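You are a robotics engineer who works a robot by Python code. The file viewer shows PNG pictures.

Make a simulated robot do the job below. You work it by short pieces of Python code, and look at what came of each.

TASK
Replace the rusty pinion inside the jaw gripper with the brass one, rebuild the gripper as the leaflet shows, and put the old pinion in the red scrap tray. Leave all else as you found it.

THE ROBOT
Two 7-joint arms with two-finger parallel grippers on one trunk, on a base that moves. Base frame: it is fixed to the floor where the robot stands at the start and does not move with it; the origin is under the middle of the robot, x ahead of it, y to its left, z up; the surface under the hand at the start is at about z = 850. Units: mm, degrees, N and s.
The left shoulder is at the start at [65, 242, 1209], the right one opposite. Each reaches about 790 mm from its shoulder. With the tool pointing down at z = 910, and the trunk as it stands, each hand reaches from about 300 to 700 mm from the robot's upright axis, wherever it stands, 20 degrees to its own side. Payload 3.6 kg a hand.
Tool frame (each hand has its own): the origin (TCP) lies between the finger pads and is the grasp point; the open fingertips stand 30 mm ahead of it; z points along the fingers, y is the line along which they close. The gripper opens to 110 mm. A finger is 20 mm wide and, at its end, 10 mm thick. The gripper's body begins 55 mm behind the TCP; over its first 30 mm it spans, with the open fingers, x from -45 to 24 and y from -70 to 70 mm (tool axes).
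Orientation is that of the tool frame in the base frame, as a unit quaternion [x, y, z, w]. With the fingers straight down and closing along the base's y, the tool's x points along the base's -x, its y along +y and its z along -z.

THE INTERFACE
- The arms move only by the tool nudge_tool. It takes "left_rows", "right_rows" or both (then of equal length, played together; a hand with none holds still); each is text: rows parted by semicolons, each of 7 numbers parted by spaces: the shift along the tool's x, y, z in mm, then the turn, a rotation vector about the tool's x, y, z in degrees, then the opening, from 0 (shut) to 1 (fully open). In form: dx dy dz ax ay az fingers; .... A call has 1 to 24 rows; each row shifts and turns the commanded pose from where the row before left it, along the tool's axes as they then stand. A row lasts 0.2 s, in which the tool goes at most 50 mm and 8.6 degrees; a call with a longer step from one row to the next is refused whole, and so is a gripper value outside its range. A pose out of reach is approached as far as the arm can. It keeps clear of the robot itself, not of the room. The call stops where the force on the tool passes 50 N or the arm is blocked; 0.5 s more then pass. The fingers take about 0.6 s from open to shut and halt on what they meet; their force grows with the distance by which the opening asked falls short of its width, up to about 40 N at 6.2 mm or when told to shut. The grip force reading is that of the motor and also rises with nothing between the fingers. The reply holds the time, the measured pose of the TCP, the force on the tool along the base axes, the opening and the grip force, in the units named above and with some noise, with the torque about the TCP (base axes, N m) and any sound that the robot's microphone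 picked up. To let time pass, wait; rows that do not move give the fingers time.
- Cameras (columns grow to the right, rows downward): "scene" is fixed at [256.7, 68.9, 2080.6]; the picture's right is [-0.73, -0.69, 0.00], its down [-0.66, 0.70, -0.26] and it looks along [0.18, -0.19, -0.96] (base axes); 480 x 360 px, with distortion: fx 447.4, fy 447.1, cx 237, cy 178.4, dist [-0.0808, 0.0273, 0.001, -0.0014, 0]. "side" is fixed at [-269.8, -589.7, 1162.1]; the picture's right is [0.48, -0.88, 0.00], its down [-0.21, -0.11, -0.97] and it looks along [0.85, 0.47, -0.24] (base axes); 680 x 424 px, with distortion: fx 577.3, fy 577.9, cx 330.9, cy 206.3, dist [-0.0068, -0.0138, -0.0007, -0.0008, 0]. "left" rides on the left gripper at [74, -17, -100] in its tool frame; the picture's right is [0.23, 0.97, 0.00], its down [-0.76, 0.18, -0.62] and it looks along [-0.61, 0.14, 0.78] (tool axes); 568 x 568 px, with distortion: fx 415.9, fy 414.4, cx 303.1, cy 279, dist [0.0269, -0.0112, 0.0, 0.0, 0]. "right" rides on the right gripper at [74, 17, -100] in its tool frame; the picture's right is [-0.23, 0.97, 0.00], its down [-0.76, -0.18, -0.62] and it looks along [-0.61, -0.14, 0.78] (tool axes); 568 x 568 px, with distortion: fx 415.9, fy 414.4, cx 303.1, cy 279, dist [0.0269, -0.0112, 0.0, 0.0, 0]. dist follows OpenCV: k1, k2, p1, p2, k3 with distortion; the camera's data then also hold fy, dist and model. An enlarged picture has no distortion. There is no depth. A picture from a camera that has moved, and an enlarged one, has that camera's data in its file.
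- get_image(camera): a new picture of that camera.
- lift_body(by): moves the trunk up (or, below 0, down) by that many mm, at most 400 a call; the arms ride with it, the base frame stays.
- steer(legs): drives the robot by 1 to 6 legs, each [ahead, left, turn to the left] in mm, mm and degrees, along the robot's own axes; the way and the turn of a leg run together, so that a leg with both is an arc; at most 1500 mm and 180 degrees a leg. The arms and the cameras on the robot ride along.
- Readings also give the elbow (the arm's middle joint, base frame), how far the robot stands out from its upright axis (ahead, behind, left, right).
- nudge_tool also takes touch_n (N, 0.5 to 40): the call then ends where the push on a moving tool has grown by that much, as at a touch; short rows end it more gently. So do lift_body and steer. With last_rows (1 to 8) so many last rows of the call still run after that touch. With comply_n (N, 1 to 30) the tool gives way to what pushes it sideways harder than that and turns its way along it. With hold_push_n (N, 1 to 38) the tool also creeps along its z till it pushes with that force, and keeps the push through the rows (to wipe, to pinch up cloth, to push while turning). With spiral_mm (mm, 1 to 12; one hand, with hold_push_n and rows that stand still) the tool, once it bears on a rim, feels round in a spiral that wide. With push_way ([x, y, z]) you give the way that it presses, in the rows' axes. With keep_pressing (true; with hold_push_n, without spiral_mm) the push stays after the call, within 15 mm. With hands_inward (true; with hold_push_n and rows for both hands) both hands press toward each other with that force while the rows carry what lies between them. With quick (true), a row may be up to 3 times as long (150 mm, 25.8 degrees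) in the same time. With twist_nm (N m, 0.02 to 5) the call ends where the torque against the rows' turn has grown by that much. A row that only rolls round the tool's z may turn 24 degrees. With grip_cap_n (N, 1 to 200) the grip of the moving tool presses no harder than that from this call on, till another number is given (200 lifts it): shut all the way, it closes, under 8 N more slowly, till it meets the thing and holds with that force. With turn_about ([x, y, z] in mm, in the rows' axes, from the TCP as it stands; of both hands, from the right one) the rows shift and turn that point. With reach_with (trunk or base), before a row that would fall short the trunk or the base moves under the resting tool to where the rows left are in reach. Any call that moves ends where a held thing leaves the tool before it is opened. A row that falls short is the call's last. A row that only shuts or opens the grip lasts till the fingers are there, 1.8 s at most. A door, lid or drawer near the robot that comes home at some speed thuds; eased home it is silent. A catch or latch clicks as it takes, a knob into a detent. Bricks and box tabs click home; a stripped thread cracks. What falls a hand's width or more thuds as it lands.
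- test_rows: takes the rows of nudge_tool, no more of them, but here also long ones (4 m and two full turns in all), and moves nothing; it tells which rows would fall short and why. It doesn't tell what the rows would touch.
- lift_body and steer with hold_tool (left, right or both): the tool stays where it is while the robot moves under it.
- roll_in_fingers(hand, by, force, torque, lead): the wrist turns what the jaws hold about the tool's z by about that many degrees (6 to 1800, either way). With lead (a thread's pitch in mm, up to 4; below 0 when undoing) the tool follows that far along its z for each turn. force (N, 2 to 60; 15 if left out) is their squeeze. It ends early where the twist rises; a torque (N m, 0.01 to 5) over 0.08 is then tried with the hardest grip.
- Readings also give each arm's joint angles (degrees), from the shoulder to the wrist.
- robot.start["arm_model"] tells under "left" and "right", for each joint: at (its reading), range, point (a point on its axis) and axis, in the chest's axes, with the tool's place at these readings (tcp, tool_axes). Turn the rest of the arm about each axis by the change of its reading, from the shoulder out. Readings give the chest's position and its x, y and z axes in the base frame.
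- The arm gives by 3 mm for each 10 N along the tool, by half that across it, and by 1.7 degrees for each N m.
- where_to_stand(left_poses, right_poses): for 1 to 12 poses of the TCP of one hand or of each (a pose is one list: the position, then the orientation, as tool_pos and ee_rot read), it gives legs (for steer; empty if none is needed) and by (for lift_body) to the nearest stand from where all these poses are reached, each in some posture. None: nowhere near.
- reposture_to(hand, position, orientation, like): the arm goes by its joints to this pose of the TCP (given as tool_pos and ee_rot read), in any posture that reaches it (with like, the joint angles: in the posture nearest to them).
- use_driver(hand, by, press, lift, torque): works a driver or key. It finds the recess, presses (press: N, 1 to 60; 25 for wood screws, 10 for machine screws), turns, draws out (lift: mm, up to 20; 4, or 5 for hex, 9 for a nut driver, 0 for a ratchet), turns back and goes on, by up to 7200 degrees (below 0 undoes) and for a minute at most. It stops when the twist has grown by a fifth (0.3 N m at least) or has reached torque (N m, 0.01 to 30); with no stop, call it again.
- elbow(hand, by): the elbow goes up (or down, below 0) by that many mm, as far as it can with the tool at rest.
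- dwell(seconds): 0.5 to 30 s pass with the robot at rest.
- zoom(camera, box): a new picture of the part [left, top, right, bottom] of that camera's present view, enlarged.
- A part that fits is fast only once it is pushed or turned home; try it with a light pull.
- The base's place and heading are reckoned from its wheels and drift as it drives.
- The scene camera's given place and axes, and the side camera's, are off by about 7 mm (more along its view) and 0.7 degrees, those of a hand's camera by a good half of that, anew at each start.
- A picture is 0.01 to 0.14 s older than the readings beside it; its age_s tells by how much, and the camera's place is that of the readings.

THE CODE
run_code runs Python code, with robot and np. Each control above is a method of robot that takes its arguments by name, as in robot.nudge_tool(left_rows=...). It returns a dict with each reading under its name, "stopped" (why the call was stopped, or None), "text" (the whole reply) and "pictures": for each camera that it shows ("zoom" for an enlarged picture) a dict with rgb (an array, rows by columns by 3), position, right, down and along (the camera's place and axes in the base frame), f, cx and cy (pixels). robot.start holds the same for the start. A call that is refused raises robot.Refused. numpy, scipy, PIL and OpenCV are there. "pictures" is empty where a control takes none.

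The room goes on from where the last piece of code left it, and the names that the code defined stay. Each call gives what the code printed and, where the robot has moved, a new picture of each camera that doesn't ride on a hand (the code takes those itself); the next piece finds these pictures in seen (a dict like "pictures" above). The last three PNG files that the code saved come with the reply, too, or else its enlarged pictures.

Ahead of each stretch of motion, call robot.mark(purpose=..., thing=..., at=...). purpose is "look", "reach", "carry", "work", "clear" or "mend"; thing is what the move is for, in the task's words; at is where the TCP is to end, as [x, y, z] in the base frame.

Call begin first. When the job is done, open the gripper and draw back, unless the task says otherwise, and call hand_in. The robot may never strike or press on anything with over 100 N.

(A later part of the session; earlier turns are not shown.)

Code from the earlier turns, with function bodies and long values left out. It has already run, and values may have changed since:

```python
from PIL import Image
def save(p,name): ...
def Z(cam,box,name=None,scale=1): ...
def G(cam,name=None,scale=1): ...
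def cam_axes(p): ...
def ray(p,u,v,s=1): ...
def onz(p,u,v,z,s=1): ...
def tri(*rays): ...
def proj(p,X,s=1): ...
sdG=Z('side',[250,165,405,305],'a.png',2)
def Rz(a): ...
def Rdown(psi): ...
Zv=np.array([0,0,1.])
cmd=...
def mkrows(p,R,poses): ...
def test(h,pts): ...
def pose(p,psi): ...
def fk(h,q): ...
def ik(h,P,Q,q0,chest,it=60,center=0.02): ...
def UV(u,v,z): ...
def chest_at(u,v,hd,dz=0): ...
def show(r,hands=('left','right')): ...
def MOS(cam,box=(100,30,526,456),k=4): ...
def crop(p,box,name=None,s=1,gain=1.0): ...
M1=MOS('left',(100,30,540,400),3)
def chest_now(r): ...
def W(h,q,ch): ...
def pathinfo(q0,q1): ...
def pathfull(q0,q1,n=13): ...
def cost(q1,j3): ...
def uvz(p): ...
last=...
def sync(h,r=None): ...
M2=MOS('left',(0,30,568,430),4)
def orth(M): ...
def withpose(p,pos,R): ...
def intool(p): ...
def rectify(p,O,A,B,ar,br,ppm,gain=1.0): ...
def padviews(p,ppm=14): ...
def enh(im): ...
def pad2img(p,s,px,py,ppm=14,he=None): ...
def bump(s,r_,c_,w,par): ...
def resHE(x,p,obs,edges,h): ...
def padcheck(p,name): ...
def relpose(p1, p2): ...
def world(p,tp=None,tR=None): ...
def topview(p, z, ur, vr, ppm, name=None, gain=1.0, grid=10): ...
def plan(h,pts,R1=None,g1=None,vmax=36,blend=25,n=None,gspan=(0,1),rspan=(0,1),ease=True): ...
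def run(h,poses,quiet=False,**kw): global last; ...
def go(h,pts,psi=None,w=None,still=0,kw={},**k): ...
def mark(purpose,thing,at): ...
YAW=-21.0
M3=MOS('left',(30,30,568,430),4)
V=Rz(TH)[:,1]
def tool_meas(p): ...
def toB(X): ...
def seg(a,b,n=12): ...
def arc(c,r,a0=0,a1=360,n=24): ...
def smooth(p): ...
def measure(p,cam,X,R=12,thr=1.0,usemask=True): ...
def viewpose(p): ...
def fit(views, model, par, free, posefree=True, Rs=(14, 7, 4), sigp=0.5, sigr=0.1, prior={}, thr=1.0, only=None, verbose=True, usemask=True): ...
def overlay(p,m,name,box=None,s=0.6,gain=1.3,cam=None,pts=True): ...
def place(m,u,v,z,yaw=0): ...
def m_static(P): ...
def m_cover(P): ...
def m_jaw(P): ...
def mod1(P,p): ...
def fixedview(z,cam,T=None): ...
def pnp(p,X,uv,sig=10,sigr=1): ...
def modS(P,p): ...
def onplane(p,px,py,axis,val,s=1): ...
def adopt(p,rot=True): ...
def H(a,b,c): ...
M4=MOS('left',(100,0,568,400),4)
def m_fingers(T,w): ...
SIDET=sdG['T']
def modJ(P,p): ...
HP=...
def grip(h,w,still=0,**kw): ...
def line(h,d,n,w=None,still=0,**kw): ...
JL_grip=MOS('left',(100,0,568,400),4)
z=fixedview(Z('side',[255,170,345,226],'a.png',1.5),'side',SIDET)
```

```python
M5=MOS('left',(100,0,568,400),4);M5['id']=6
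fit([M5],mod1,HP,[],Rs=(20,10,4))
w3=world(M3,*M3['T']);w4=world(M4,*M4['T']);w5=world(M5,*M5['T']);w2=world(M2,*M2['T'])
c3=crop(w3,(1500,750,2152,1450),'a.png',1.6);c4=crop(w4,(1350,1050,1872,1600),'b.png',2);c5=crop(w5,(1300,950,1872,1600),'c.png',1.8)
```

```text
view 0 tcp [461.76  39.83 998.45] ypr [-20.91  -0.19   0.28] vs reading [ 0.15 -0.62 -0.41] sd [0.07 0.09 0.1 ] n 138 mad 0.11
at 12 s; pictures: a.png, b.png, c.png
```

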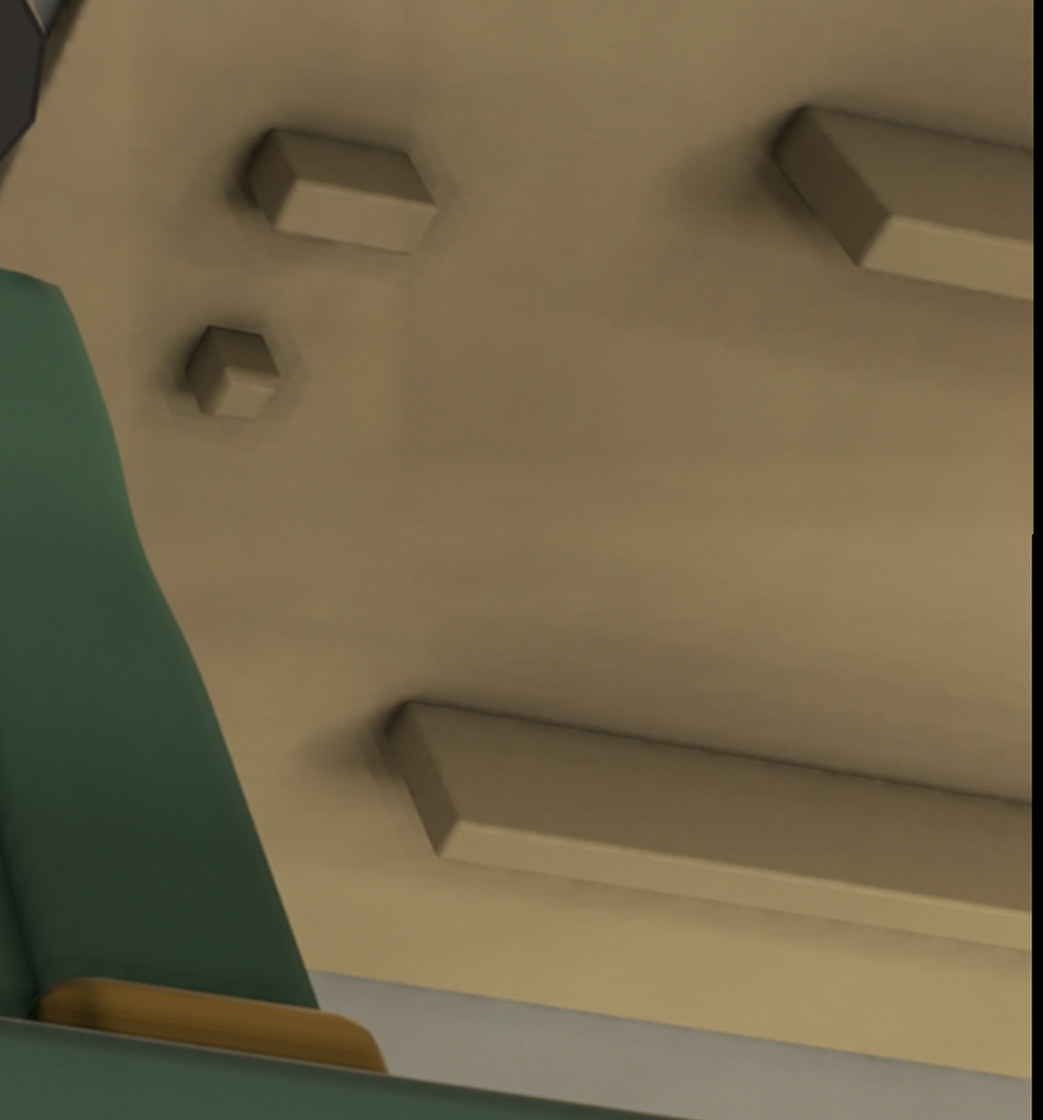

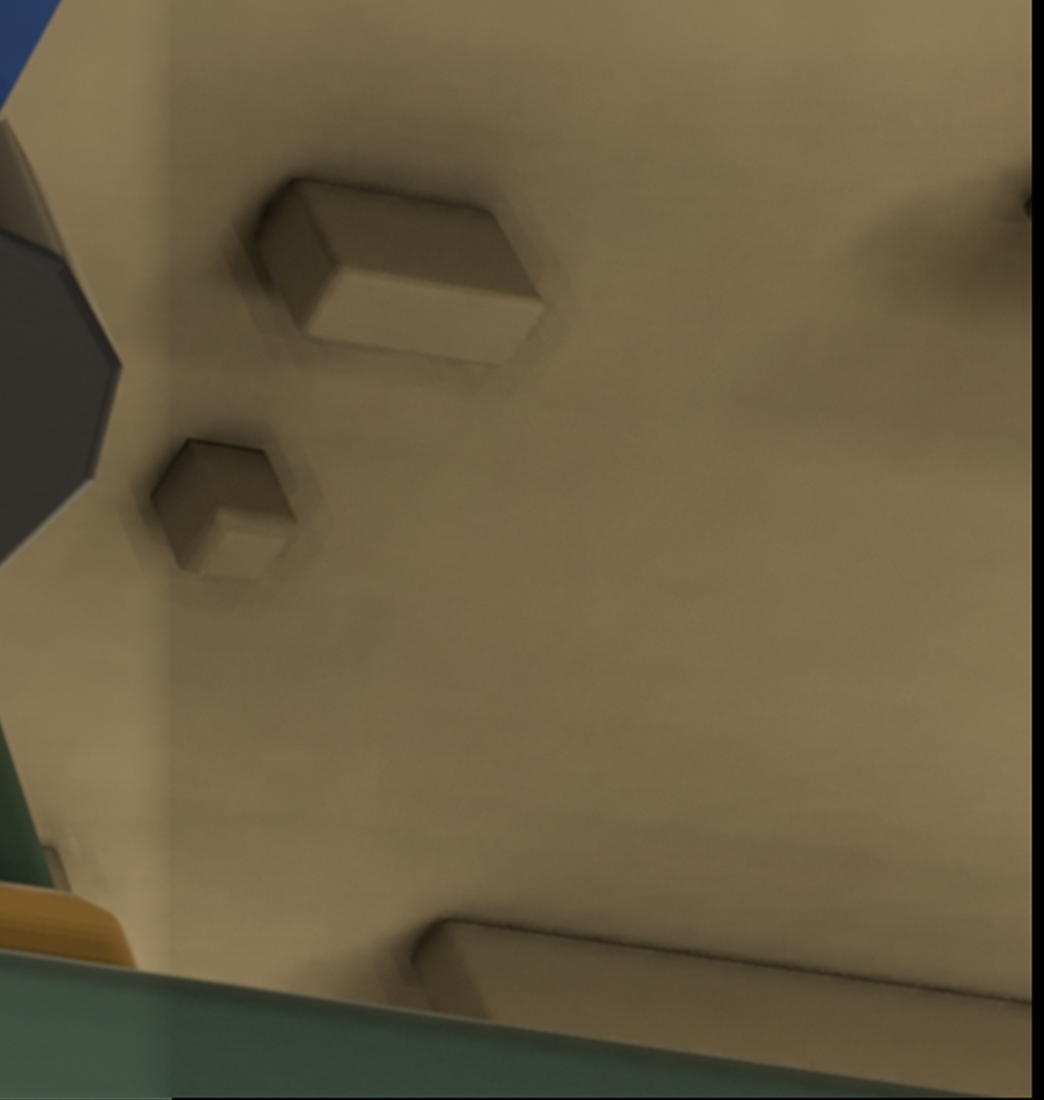

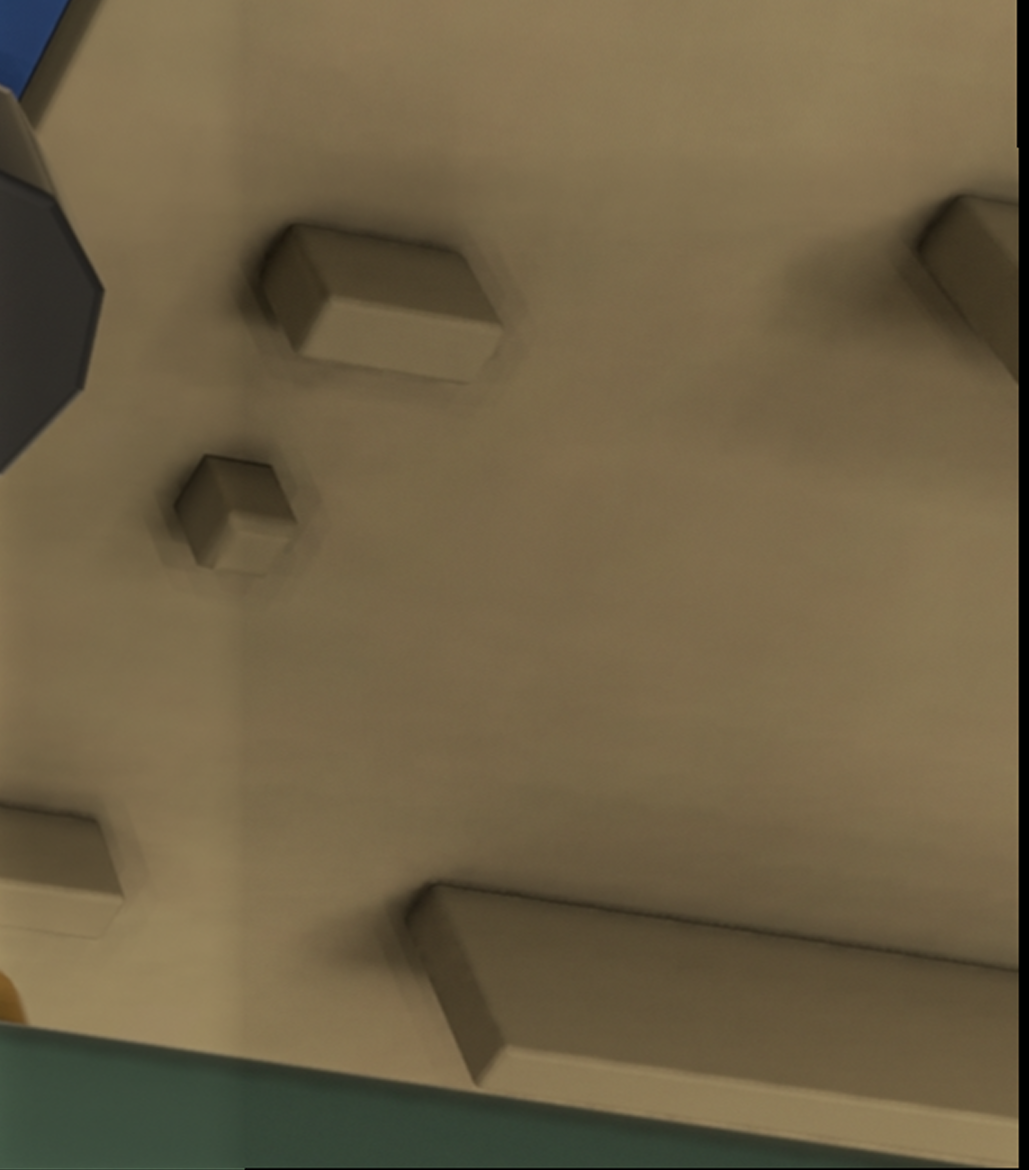

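```python
pk=dict(restNRb=((272,128),(297,179),(294,224)),restNLb=((405,153),(490,211),(457,252)),restNRt=((297,179),(341,266),(330,296)),restNLt=((438,207),(544,300),(504,324)),restFRt=((274,230),(306,334),(299,356)),restFLt=((410,254),(498,366),(468,383)),
pegNRb=((209,326),(189,439),(206,455)),pegNLb=((263,334),(264,450),(271,463)),pegFRb=((187,372),(152,497),(175,508)),pegNLt=((281,375),(297,519),(298,521)),rib2NRb=((409,701),(446,919),(433,882)),rib1NRb=((805,106),None,(962,195)),rib2NRt=((459,821),None,(505,1046)),rib2FRt=((441,857),None,(479,1085)))
for k,v in pk.items():
    X,e=tri(*[ray(c_,*uv) for c_,uv in zip((c3,c4,c5),v) if uv]);print(k,uvz(X),e)
for k,c_,uv,zz in [('rib1NRt',c3,(891,213),879),('rib1FRt',c3,(860,265),879),('rib1Nt2',c3,(1033,241),879),('rib2Nt2',c3,(1033,912),879),('rest2NLb',c5,(95,818),857),('rest2NLt',c5,(124,897),871),('far edge',c3,(320,970),857),('far edge',c3,(1030,1078),857)]: print(k,onplane(c_,*uv,2,zz))
for uv in[(1312,80),(1060,530)]: print(onplane(w4,*uv,2,857,0.7))
```

```text
restNRb [540.22 182.27 860.26] [0.02, 0.04, 0.07]
restNLb [540.21 200.69 859.87] [0.06, 0.15, 0.22]
restNRt [540.54 182.56 871.28] [0.03, 0.05, 0.08]
restNLt [541.45 202.6  869.61] [0.05, 0.1, 0.15]
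restFRt [547.92 182.82 871.85] [0.05, 0.18, 0.13]
restFLt [547.99 201.41 871.34] [0.09, 0.1, 0.01]
pegNRb [572.2  188.25 859.06] [0.03, 0.02, 0.06]
pegNLb [572.14 196.04 858.7 ] [0.16, 0.14, 0.14]
pegFRb [581.21 189.31 857.7 ] [0.1, 0.01, 0.12]
pegNLt [571.84 195.86 868.11] [0.08, 0.04, 0.06]
rib2NRb [632.43 247.7  858.65] [0.15, 0.15, 0.26]
rib1NRb [522.75 247.08 859.49] [0.03, 0.03]
rib2NRt [632.28 247.35 883.24] [0.06, 0.06]
rib2FRt [641.4  249.61 881.81] [0.11, 0.11]
rib1NRt [524.89 250.82 879.  ]
rib1FRt [532.72 251.54 879.  ]
rib1Nt2 [524.8  270.16 879.  ]
rib2Nt2 [635.64 345.39 879.  ]
rest2NLb [631.8  202.63 857.  ]
rest2NLt [629.89 201.56 871.  ]
far edge [695.78 263.94 857.  ]
far edge [695.42 397.55 857.  ]
[389.68 153.78 857.  ]
[474.33 152.13 857.  ]
at 12 s; pictures: none, as the robot has not moved
```

```python
adopt(M5)
JLrel=np.array([HP['ju'],HP['jv'],HP['z']+HP['jb']])-uvz(JL_grip['T'][0]);print(JLrel)
P=UV(515,192.1,893.3)
mark('carry','left orange jaw to its rest on the board',P)
r=go('left',[UV(462,40,1022),UV(505,165,1022),P+Zv*40,P+Zv*9],YAW,blend=[18,45,30])
M6=MOS('left',(100,0,568,400),4);M6['id']=7
def m_box(u0,u1,v0,v1,z0,z1,n,parts):
    m=dict(nb=seg((u0,v0+1,z0),(u0,v1-1,z0),8),nt=seg((u0,v0+1,z1),(u0,v1-1,z1),8),rb=seg((u0+1,v0,z0),(u1-1,v0,z0),5),rt=seg((u0+1,v0,z1),(u1-1,v0,z1),5),ft=seg((u1,v0+1,z1),(u1,v1-1,z1),8),lt=seg((u0+1,v1,z1),(u1-1,v1,z1),5),rv=seg((u0,v0,z0+1),(u0,v0,z1-1),5),lv=seg((u0,v1,z0+1),(u0,v1,z1-1),5))
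    return {n+k:m[k] for k in parts}
ALL=['nb','nt','rb','rt','ft','lt','rv','lv']
def m_board():
    m={}
    for i,du in enumerate((0,90)):
        m.update(m_box(540.3+du,548.3+du,182.2,202.2,859,872,'rest%d'%i,ALL));m.update(m_box(572.2+du,580.2+du,188.2,196.2,859,869,'peg%d'%i,ALL))
    for i,u0 in enumerate((522.5,632.5)): m.update(m_box(u0,u0+8,247.4,420,859,883,'rib%d'%i,ALL))
    return m
_=overlay(M6,m_board(),'a.png',s=0.7)
```

```text
[ -2.66   0.12 -34.29]
t 14.2 stopped: None
left pos [548.8  -5.3 902.7] uvz [514.25 191.72 902.7 ] ypr [-20.87   0.25   0.07] F [0.6, 0.0, -0.7] M [-0.03, 0.01, -0.03] w 23.2 gf 40.1 q [80.8, 46.4, -91.6, 109.6, 104.6, -97.6, 93.0]
  > left joints allow a turn about the tool's z of: [270.0, -80.0]
   meas-cmd (uvz) [-0.75 -0.38  0.4 ]
at 14 s; pictures: scene, side, a.png
```

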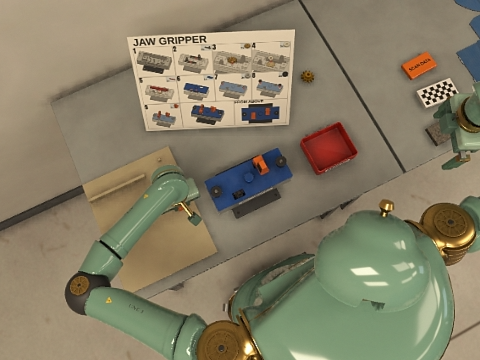

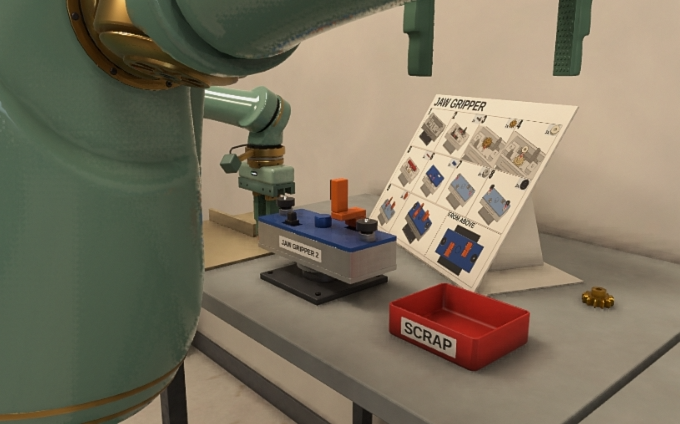

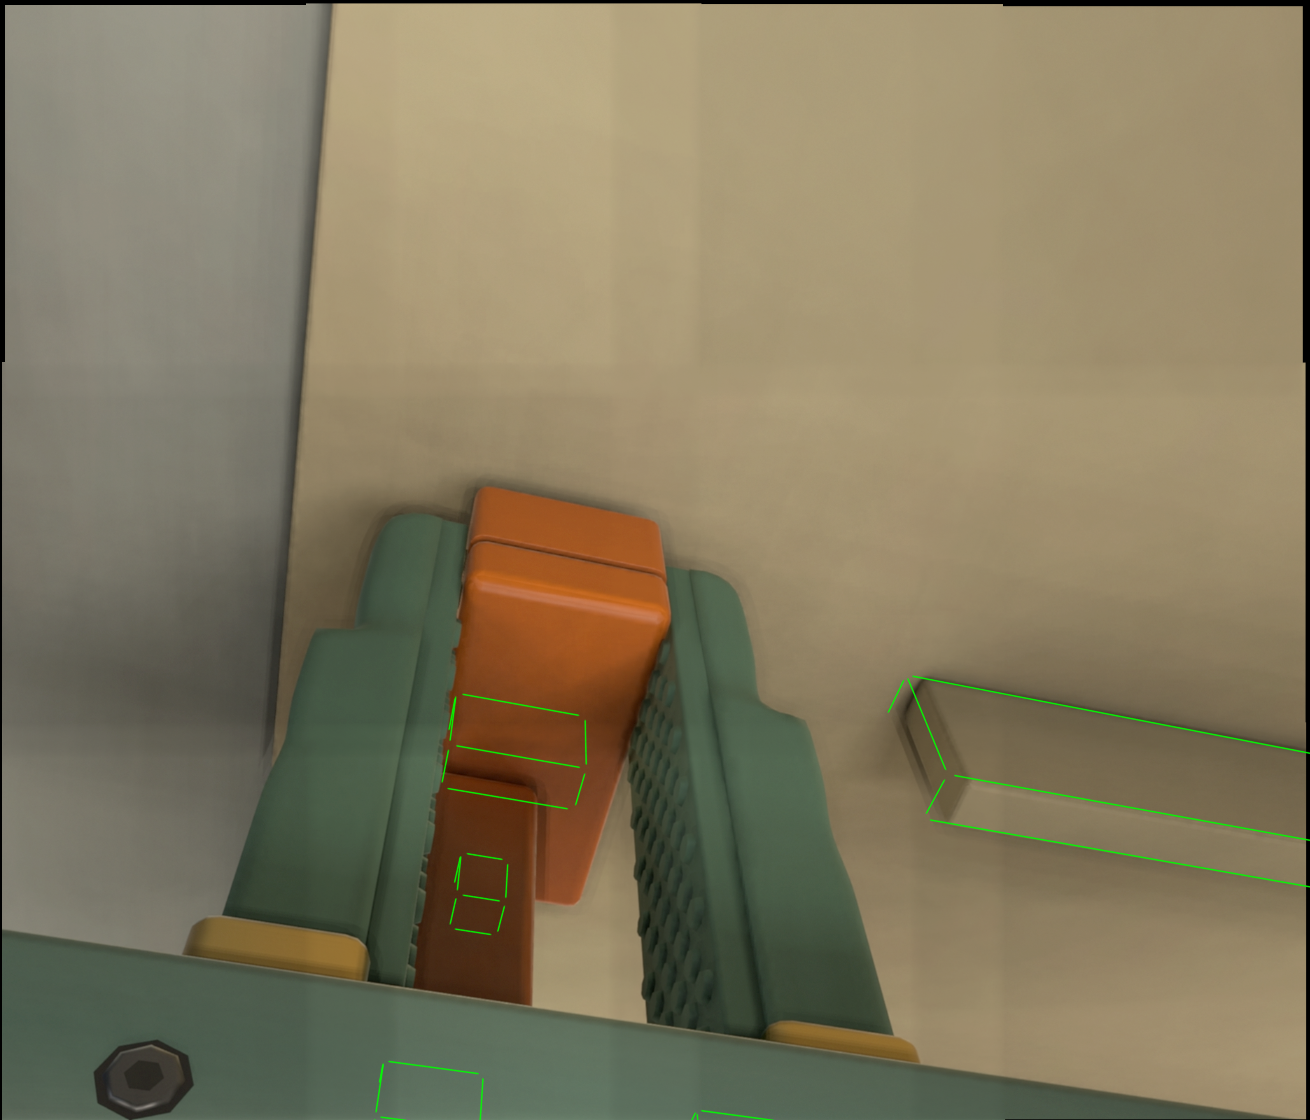

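```python
r=line('left',UV(0.5,2,-16),8,touch_n=3)
print(r['text'])
```

```text
t 16.1 stopped: stopped in row 7 (left hand): the force on the tool changed by as much as was asked; the commanded pose now lies on the row's line, as far along as the tool got
left pos [550.5  -3.1 893.1] uvz [515.05 194.39 893.1 ] ypr [-20.87   0.25   0.07] F [1.6, 0.3, 0.7] M [0.02, -0.06, -0.02] w 23.2 gf 39.6 q [79.5, 46.3, -91.6, 108.6, 102.9, -96.4, 91.7]
  > left joints allow a turn about the tool's z of: [270.0, -80.0]
  > stopped in row 7 (left hand): the force on the tool changed by as much as was asked; the commanded pose now lies on the row's line, as far along as the tool got
   meas-cmd (uvz) [-0.45  0.29  6.8 ]
time: 16.1
left_tool_pos: [550.5, -3.1, 893.1]
left_ee_rot: [0.181, 0.983, 0.001, -0.002]
left_wrist_force: [1.6, 0.3, 0.7]
left_moment: [0.02, -0.06, -0.02]
left_gripper_width: 23.2
left_grasp_force: 39.6
left_joint angles: [79.5, 46.3, -91.6, 108.6, 102.9, -96.4, 91.7]
left_elbow: [490.2, 271.9, 1139.0]
right_tool_pos: [163.3, -486.3, 1189.5]
right_ee_rot: [-0.383, 0.924, 0.0, 0.001]
right_wrist_force: [0.3, -0.7, 0.1]
right_moment: [0.03, 0.01, 0.02]
right_gripper_width: 109.8
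right_grasp_force: 0.1
right_joint angles: [77.6, 97.0, -29.2, 136.6, -121.0, 153.9, 98.8]
right_elbow: [-72.0, -586.3, 1241.1]
left joints allow a turn about the tool's z of: [270.0, -80.0]
trunk travel left (down, up): [-327.0, 436.0]
robot x, y, heading: [67.7, -53.9, -19.7]
stands out: [495.0, 328.0, 511.0, 624.0]
chest position: [109.9, -65.3, 1213.2]
chest axes: [[0.934, -0.3347, -0.1249], [0.3374, 0.9414, 0.0001], [0.1175, -0.0423, 0.9922]]
stopped in row 7 (left hand): the force on the tool changed by as much as was asked; the commanded pose now lies on the row's line, as far along as the tool got
at 16 s; pictures: scene, side
```

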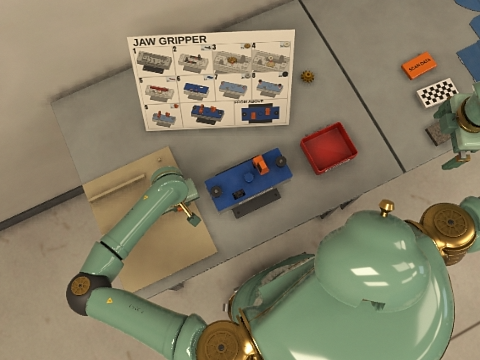

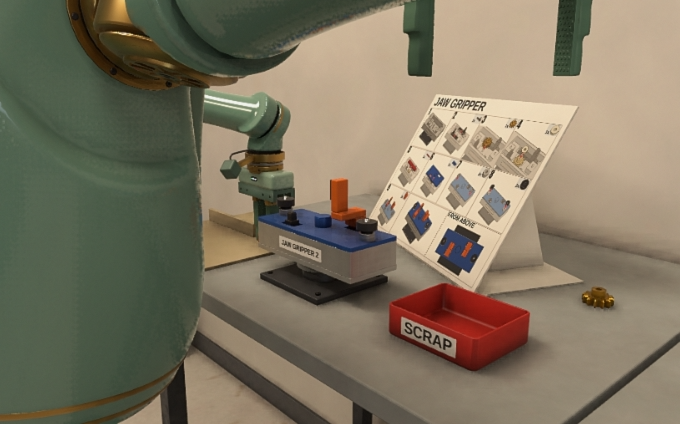

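```python
def run(h,poses,quiet=False,**kw):
    global last
    c=cmd[h];p0=c['p'].copy();r=robot.nudge_tool(**{h+'_rows':mkrows(c['p'],c['R'],poses)},**kw);last=r
    c['p'],c['R'],c['g']=poses[-1]
    if r['stopped'] or 'hold_push_n' in kw or 'comply_n' in kw:
        m=np.array(r[h+'_tool_pos']);P=[p0]+[q[0] for q in poses];best=None
        for i in range(len(poses)):
            d=P[i+1]-P[i];t=np.clip((m-P[i])@d/max(d@d,1e-9),0,1);x=P[i]+t*d
            if best is None or np.linalg.norm(x-m)<best[0]-1e-6: best=(np.linalg.norm(x-m),x,i)
        c['p']=best[1] if best[0]<2 and r['stopped'] else m; c['R']=poses[best[2]][1] if r['stopped'] else c['R']
    show(r,(h,));print('   meas-cmd (uvz)',uvz(np.array(r[h+'_tool_pos'])-c['p']))
    return r
cmd['left']['p']=UV(515.3,193.5,892.8)
JL_down=MOS('left',(100,0,568,400),4);SPOT={'JL':(cmd['left']['p'].copy(),YAW)}
mark('clear','left orange jaw',cmd['left']['p'])
r=grip('left',36)
JL_open=MOS('left',(100,0,568,400),4);print(uvz(tool_meas(JL_down)[0]),uvz(tool_meas(JL_open)[0]))
Image.fromarray(np.hstack([crop(x,(400,550,1300,1450),None,0.75)['rgb'] for x in(JL_down,JL_open)])).save('a.png')
```

```text
t 16.6 stopped: None
left pos [549.8  -4.7 890.9] uvz [514.97 192.64 890.9 ] ypr [-20.87   0.25   0.07] F [0.8, 0.3, 0.5] M [0.01, -0.03, 0.0] w 36.0 gf 0.1 q [79.4, 46.3, -91.7, 108.8, 102.8, -96.4, 92.0]
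  > left joints allow a turn about the tool's z of: [270.0, -80.0]
   meas-cmd (uvz) [-0.33 -0.86 -1.9 ]
[515.11 193.74 893.  ] [515.33 192.85 891.38]
at 17 s; pictures: scene, side, a.png
```

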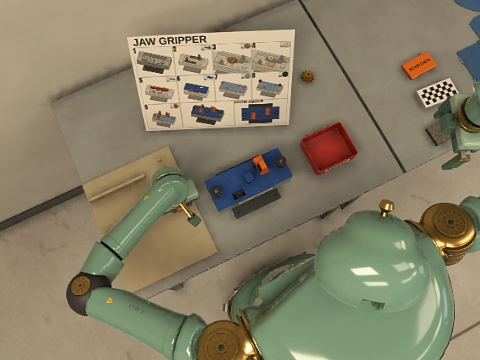

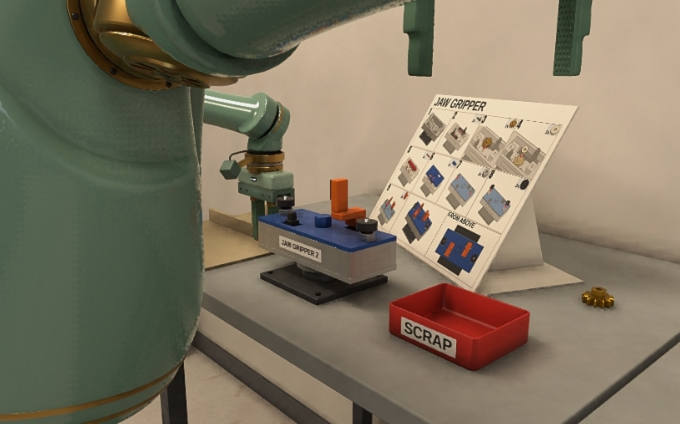

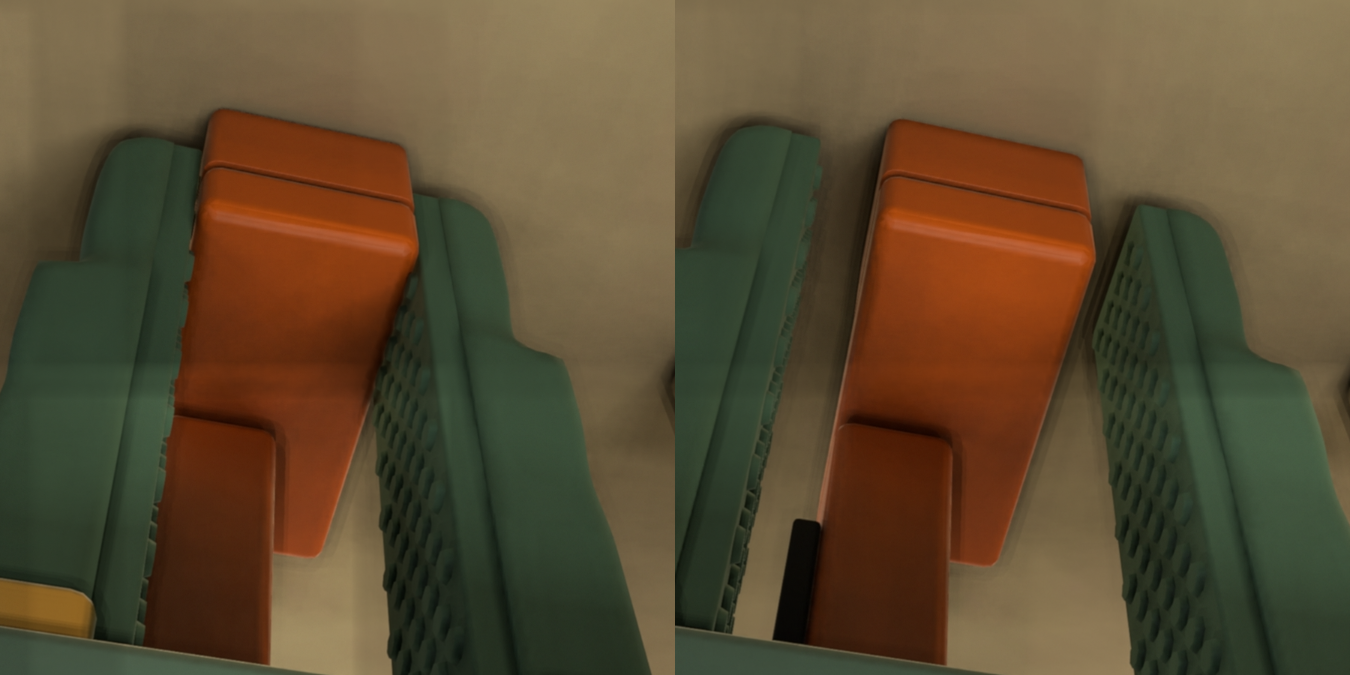

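```python
cmd['left']['p']=UV(515.3,192.9,891.4)
P=UV(512,-42.9,980)
mark('reach','right orange jaw',P)
r=go('left',[UV(514,192,1025),UV(512.5,-42.9,1025),P],YAW,36,blend=[70,22])
M7=MOS('left',(30,0,568,400),4);M7['id']=8
def mod1(P,p):
    m={**m_static(P),**m_cover(P)}
    for k in['wN2','wF2','wO2','wI2']: m.pop(k)
    if p['id']<=6:
        for k in['wF1','wO1','wN1']: m.pop(k)
        m['wN1']=seg((-P['wa1'],P['wb0']+2,0),(-P['wa1'],P['wb0']+7,0),4)
    else:
        for k in['wF1','wO1','wN1']: m.pop(k)
    return place(m,P['u'],P['v'],P['z'],P['yaw'])
fit([M7],mod1,HP,[],Rs=(20,10,4),verbose=2)
_=overlay(M7,{**mod1(HP,M7),**place(m_jaw(HP),2*HP['u']-HP['ju'],2*HP['v']-HP['jv'],HP['z'],180)},'a.png',s=0.6)
z=fixedview(Z('side',[295,175,385,231]),'side',SIDET)
_=overlay(z,{**modS(HP,z),**m_fingers(M7['T'],36)},'b.png',s=1.6)
```

```text
t 20.1 stopped: None
left pos [ 462.4 -222.7  980.3] uvz [511.5 -42.2 980.3] ypr [-20.87   0.25   0.07] F [-0.1, 0.3, -0.8] M [0.02, 0.0, -0.02] w 36.0 gf 0.0 q [94.9, 7.3, -95.1, 92.4, 119.6, -102.3, 115.9]
  > left joints allow a turn about the tool's z of: [310.0, -100.0]
   meas-cmd (uvz) [-0.5  0.7  0.3]
view 0 tcp [511.62 -43.03 979.81] ypr [-20.98   0.09   0.01] vs reading [ 0.08 -0.14 -0.52] sd [0.07 0.09 0.08] n 68 mad 0.30
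     {'labT': (14, 0.6), 'far': (26, 0.0), 'right': (1, 0.6), 'nearB': (13, -0.5), 'wI1': (8, -0.1), 'knobB': (6, 1.6)}
at 20 s; pictures: scene, side, a.png, b.png
```

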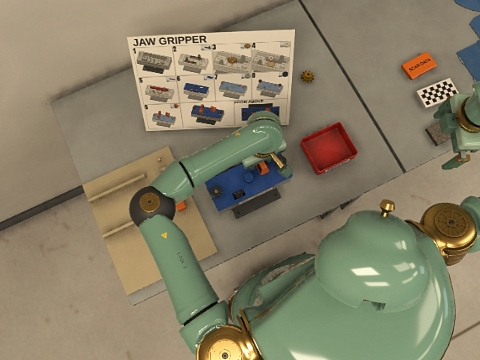

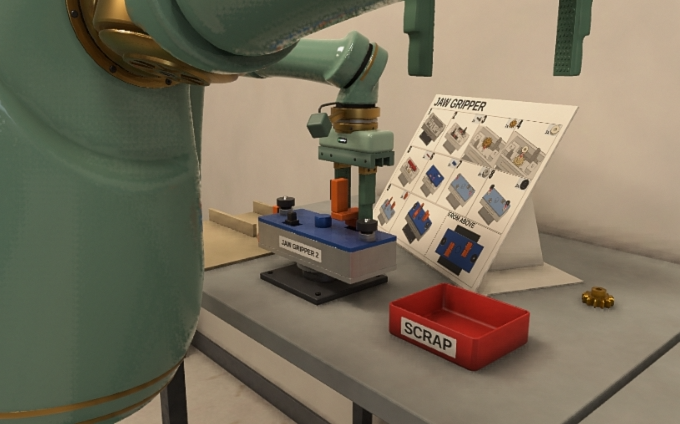

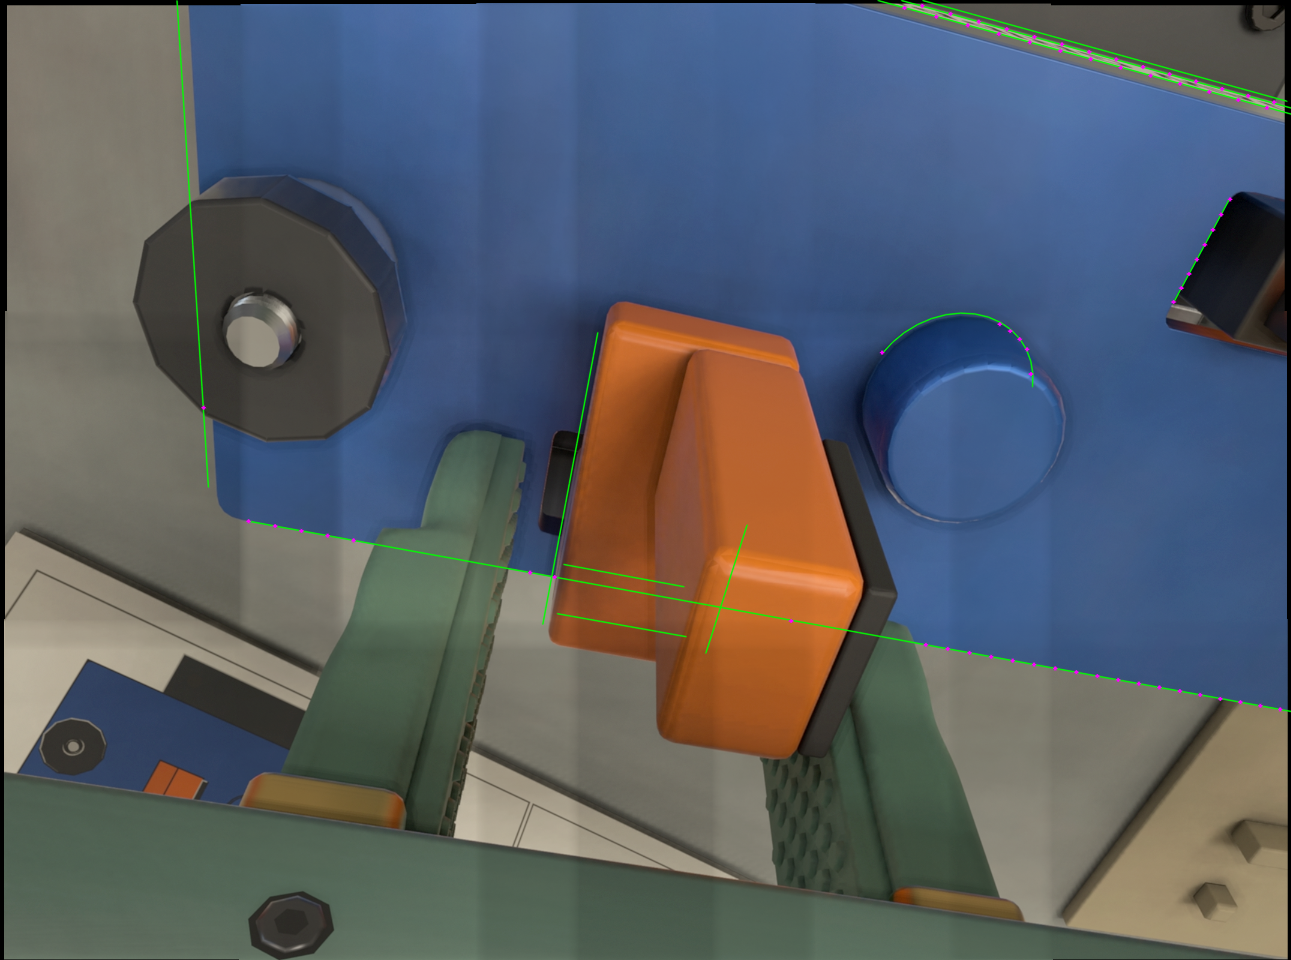

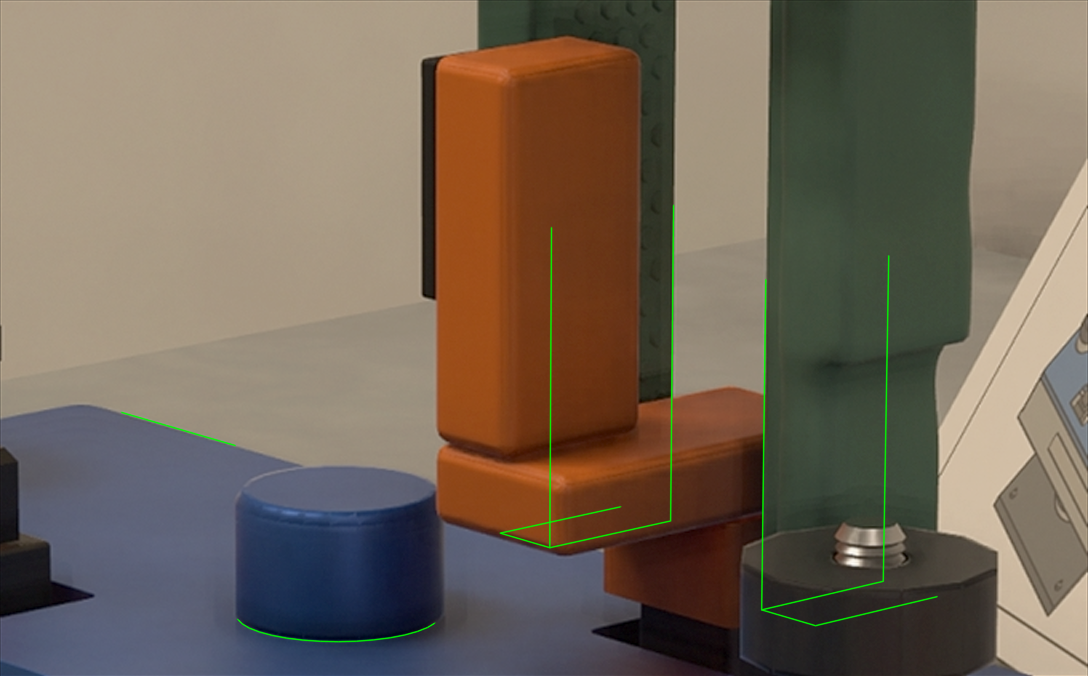

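```python
HP.update(cv=0,cu=0,cy=0,hk=15.0,rk2=12.3,wb1=59)
def mod1(P,p):
    ms=m_static(P);m=m_cover(P)
    for k in['wN2','wF2','wI2','wF1','wO1','wN1']: m.pop(k)
    if p['id']<=6:
        m['wN1']=seg((-P['wa1'],P['wb0']+2,0),(-P['wa1'],P['wb0']+7,0),4);m.pop('wO2')
    else:
        ms={};m.pop('nearB');m['wF1']=seg((-P['wa0'],P['wb0']+3,0),(-P['wa0'],P['wb0']+10,0),5)
    m['knobT']=arc((0,0,P['hk']),P['rk2'],-40,40,8)
    if p['id'] in(3,4,5,6): m.pop('knobT')
    return {**place(ms,P['u'],P['v'],P['z'],P['yaw']),**place(m,P['u']+P['cu'],P['v']+P['cv'],P['z'],P['yaw']+P['cy'])}
M7.pop('T')
HP2=fit([M1,M2,M3,M4,M5,M7],mod1,HP,['u','v','z','yaw','Ah','Lb','Lz0','Lz1','A','B','tc','wa1','wa0','wb0','wb1','rk','cv','cy','hk'],verbose=2,Rs=(28,14,6,4))
_=overlay(M7,{**mod1(HP2,M7),**place(m_jaw(HP2),2*HP2['u']-HP['ju'],2*HP2['v']-HP['jv'],HP2['z'],180)},'a.png',s=0.6)
```

```text
view 0 tcp [ 430.62  -22.8  1069.04] ypr [-19.67  -0.01   0.13] vs reading [0.13 1.17 0.13] sd [0.27 0.27 0.28] n 198 mad 0.12
     {'labT': (24, 0.0), 'labB': (24, 0.1), 'labL': (6, 0.1), 'labR': (6, -0.1), 'far': (34, 0.0), 'left': (7, -0.2), 'right': (11, -0.2), 'nearB': (50, -0.1), 'wI1': (8, -0.1), 'knobB': (16, -0.2), 'wN1': (4, 0.1), 'knobT': (8, -0.0)}
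view 1 tcp [ 430.1   -22.   1069.24] ypr [-19.67   0.05   0.02] vs reading [-0.66 -0.35 -0.01] sd [0.27 0.26 0.28] n 201 mad 0.12
     {'labT': (24, -0.0), 'labB': (24, 0.1), 'labL': (6, 0.2), 'labR': (6, 0.2), 'far': (37, 0.0), 'left': (8, -0.3), 'right': (11, -0.1), 'nearB': (50, -0.1), 'wI1': (8, -0.2), 'knobB': (15, -0.1), 'wN1': (4, 0.0), 'knobT': (8, -0.3)}
view 2 tcp [ 460.67   42.33 1044.04] ypr [-20.93   0.09  -0.23] vs reading [ 0.53 -0.27 -0.25] sd [0.24 0.26 0.24] n 171 mad 0.18
     {'labT': (24, -0.2), 'labB': (24, 0.0), 'labL': (6, -0.2), 'labR': (6, -0.1), 'far': (27, -0.1), 'left': (12, 0.2), 'nearB': (45, 0.1), 'wI1': (8, 0.2), 'knobB': (15, 0.0), 'wN1': (4, -0.2)}
view 3 tcp [462.25  40.22 979.41] ypr [-20.87  -0.25   0.27] vs reading [ 0.2   0.46 -0.07] sd [0.22 0.24 0.27] n 130 mad 0.14
     {'labT': (20, 0.1), 'labB': (22, -0.1), 'labL': (6, 0.1), 'far': (14, 0.2), 'left': (12, 0.1), 'nearB': (32, -0.0), 'wI1': (8, 0.1), 'knobB': (12, 0.5), 'wN1': (4, 0.3)}
view 4 tcp [461.82  40.08 998.45] ypr [-20.9   -0.21   0.29] vs reading [ 0.21 -0.36 -0.41] sd [0.22 0.25 0.24] n 136 mad 0.10
     {'labT': (22, 0.0), 'labB': (24, -0.0), 'labL': (6, -0.2), 'far': (11, 0.1), 'left': (12, -0.0), 'nearB': (34, 0.1), 'wI1': (7, -0.5), 'knobB': (16, 0.5), 'wN1': (4, 0.1)}
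view 5 tcp [511.14 -43.54 980.95] ypr [-20.98   0.28   0.01] vs reading [-0.41 -0.65  0.62] sd [0.24 0.3  0.26] n 81 mad 0.13
     {'far': (28, -0.0), 'right': (11, 0.1), 'wI1': (8, 0.4), 'wO2': (8, -0.0), 'knobB': (14, -0.1), 'wF1': (5, -0.0), 'knobT': (7, 0.3)}
  u=487.13(0.42), v=-1.02(0.22), z=939.28(0.67), yaw=0.06(0.05), Ah=44.75(0.19), Lb=49.68(0.18), Lz0=-35.14(0.43), Lz1=-17.03(0.38), A=44.47(0.17), B=108.95(0.37), tc=5.71(0.42), wa1=36.15(0.15), wa0=17.17(0.12), wb0=25.74(0.10), wb1=57.39(0.20), rk=12.66(0.08), cv=-0.01(0.05), cy=-0.00(0.03), hk=15.32(0.20)
at 20 s; pictures: a.png
```

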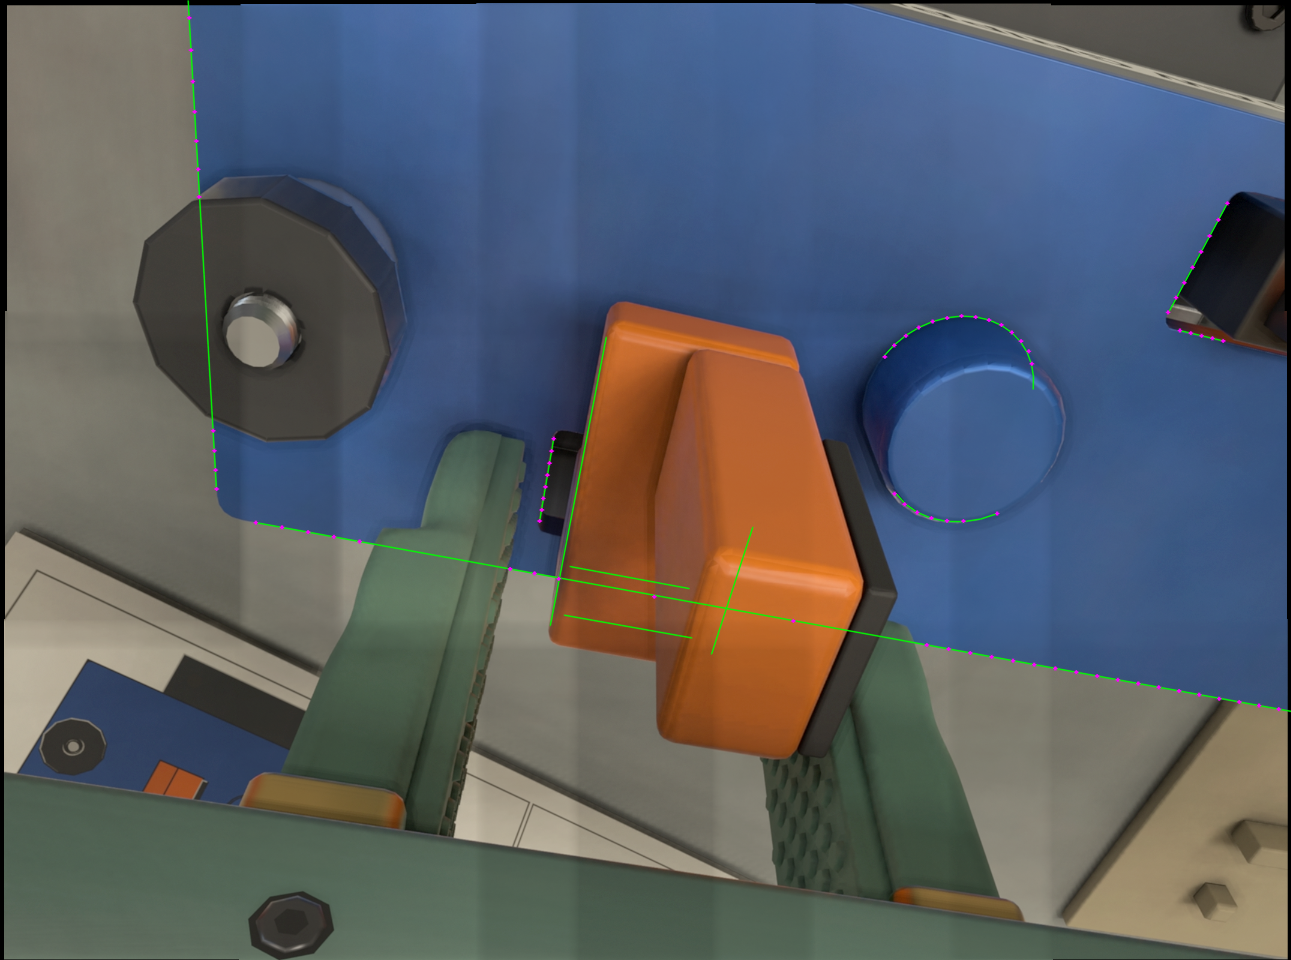

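```python
HP=HP2;HP['ju']+=0.07;HP['jv']+=0.25
fit([JL_grip],mod1,HP,[],Rs=(20,10,4))
w7=world(M7,*M7['T'])
vs=np.array([onplane(w7,*uv,2,HP['z']+26,0.6) for uv in[(258,197),(333,228),(377,290),(388,354),(369,407),(326,437),(268,439),(205,412),(155,360),(135,300),(146,241),(190,203)]])
c_=vs.mean(0);print('nutR',c_,c_-[HP['u'],HP['v'],HP['z']],np.linalg.norm(vs-c_,axis=1),np.degrees(np.arctan2(vs[:,1]-c_[1],vs[:,0]-c_[0]))%30)
print('stud',onplane(w7,253,340,2,HP['z']+30.5,0.6))
c=cmd['left'];p=c['p']+V*0.9
r=run('left',[(p,c['R'],30/110),(p,c['R'],0)])
JR_grip=MOS('left',(30,0,568,400),4);JR_grip['id']=9
fit([JR_grip],mod1,HP,[],Rs=(28,12,4))
mark('work','right orange jaw: pull off its post',cmd['left']['p']+Zv*18)
r=line('left',Zv*18,6,touch_n=35)
M8=MOS('left',(30,0,568,400),4);M8['id']=10
fit([M8],mod1,HP,[],Rs=(28,12,4))
_=overlay(M8,{**mod1(HP,M8),**m_board()},'a.png',s=0.6)
z=fixedview(Z('side',[285,170,375,226],'b.png',1.5),'side',SIDET)
```

```text
view 0 tcp [462.08  40.43 979.84] ypr [-20.86  -0.16   0.31] vs reading [ 0.42  0.34 -0.01] sd [0.06 0.07 0.09] n 124 mad 0.14
nutR [487.03 -94.04 965.28] [ -0.1  -93.02  26.  ] [14.58 15.21 14.78 14.53 14.63 14.74 14.6  14.56 14.64 14.54 14.55 14.49] [ 1.25 29.33 29.46 29.57 29.39  0.3   0.94 29.57 28.34 29.95  0.7   1.71]
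stud [486.89 -93.9  969.78]
t 21.1 stopped: None
left pos [ 460.6 -222.9  981.2] uvz [509.89 -43.03 981.2 ] ypr [-20.87   0.25   0.07] F [-0.1, 0.4, 1.4] M [0.01, 0.02, 0.0] w 23.3 gf 40.5 q [95.0, 7.5, -95.0, 92.5, 119.8, -102.3, 115.8]
  > left joints allow a turn about the tool's z of: [310.0, -100.0]
   meas-cmd (uvz) [-2.11 -1.03  1.2 ]
view 0 tcp [511.12 -42.54 981.69] ypr [-20.96   0.33   0.03] vs reading [0.01 0.52 0.43] sd [0.06 0.07 0.06] n 78 mad 0.25
t 23.3 stopped: None
left pos [ 462.2 -222.7  997.4] uvz [511.31 -42.27 997.4 ] ypr [-20.87   0.25   0.07] F [-0.3, -0.1, -1.2] M [0.0, 0.01, 0.0] w 23.0 gf 40.1 q [96.7, 7.8, -93.7, 93.1, 122.3, -104.4, 116.9]
  > left joints allow a turn about the tool's z of: [320.0, -100.0]
  > heard: pop
   meas-cmd (uvz) [-0.69 -0.27 -0.6 ]
view 0 tcp [511.28 -41.88 998.13] ypr [-21.     0.28   0.01] vs reading [-0.49  0.39 -0.02] sd [0.08 0.09 0.07] n 89 mad 0.28
at 23 s; pictures: scene, side, a.png, b.png
```

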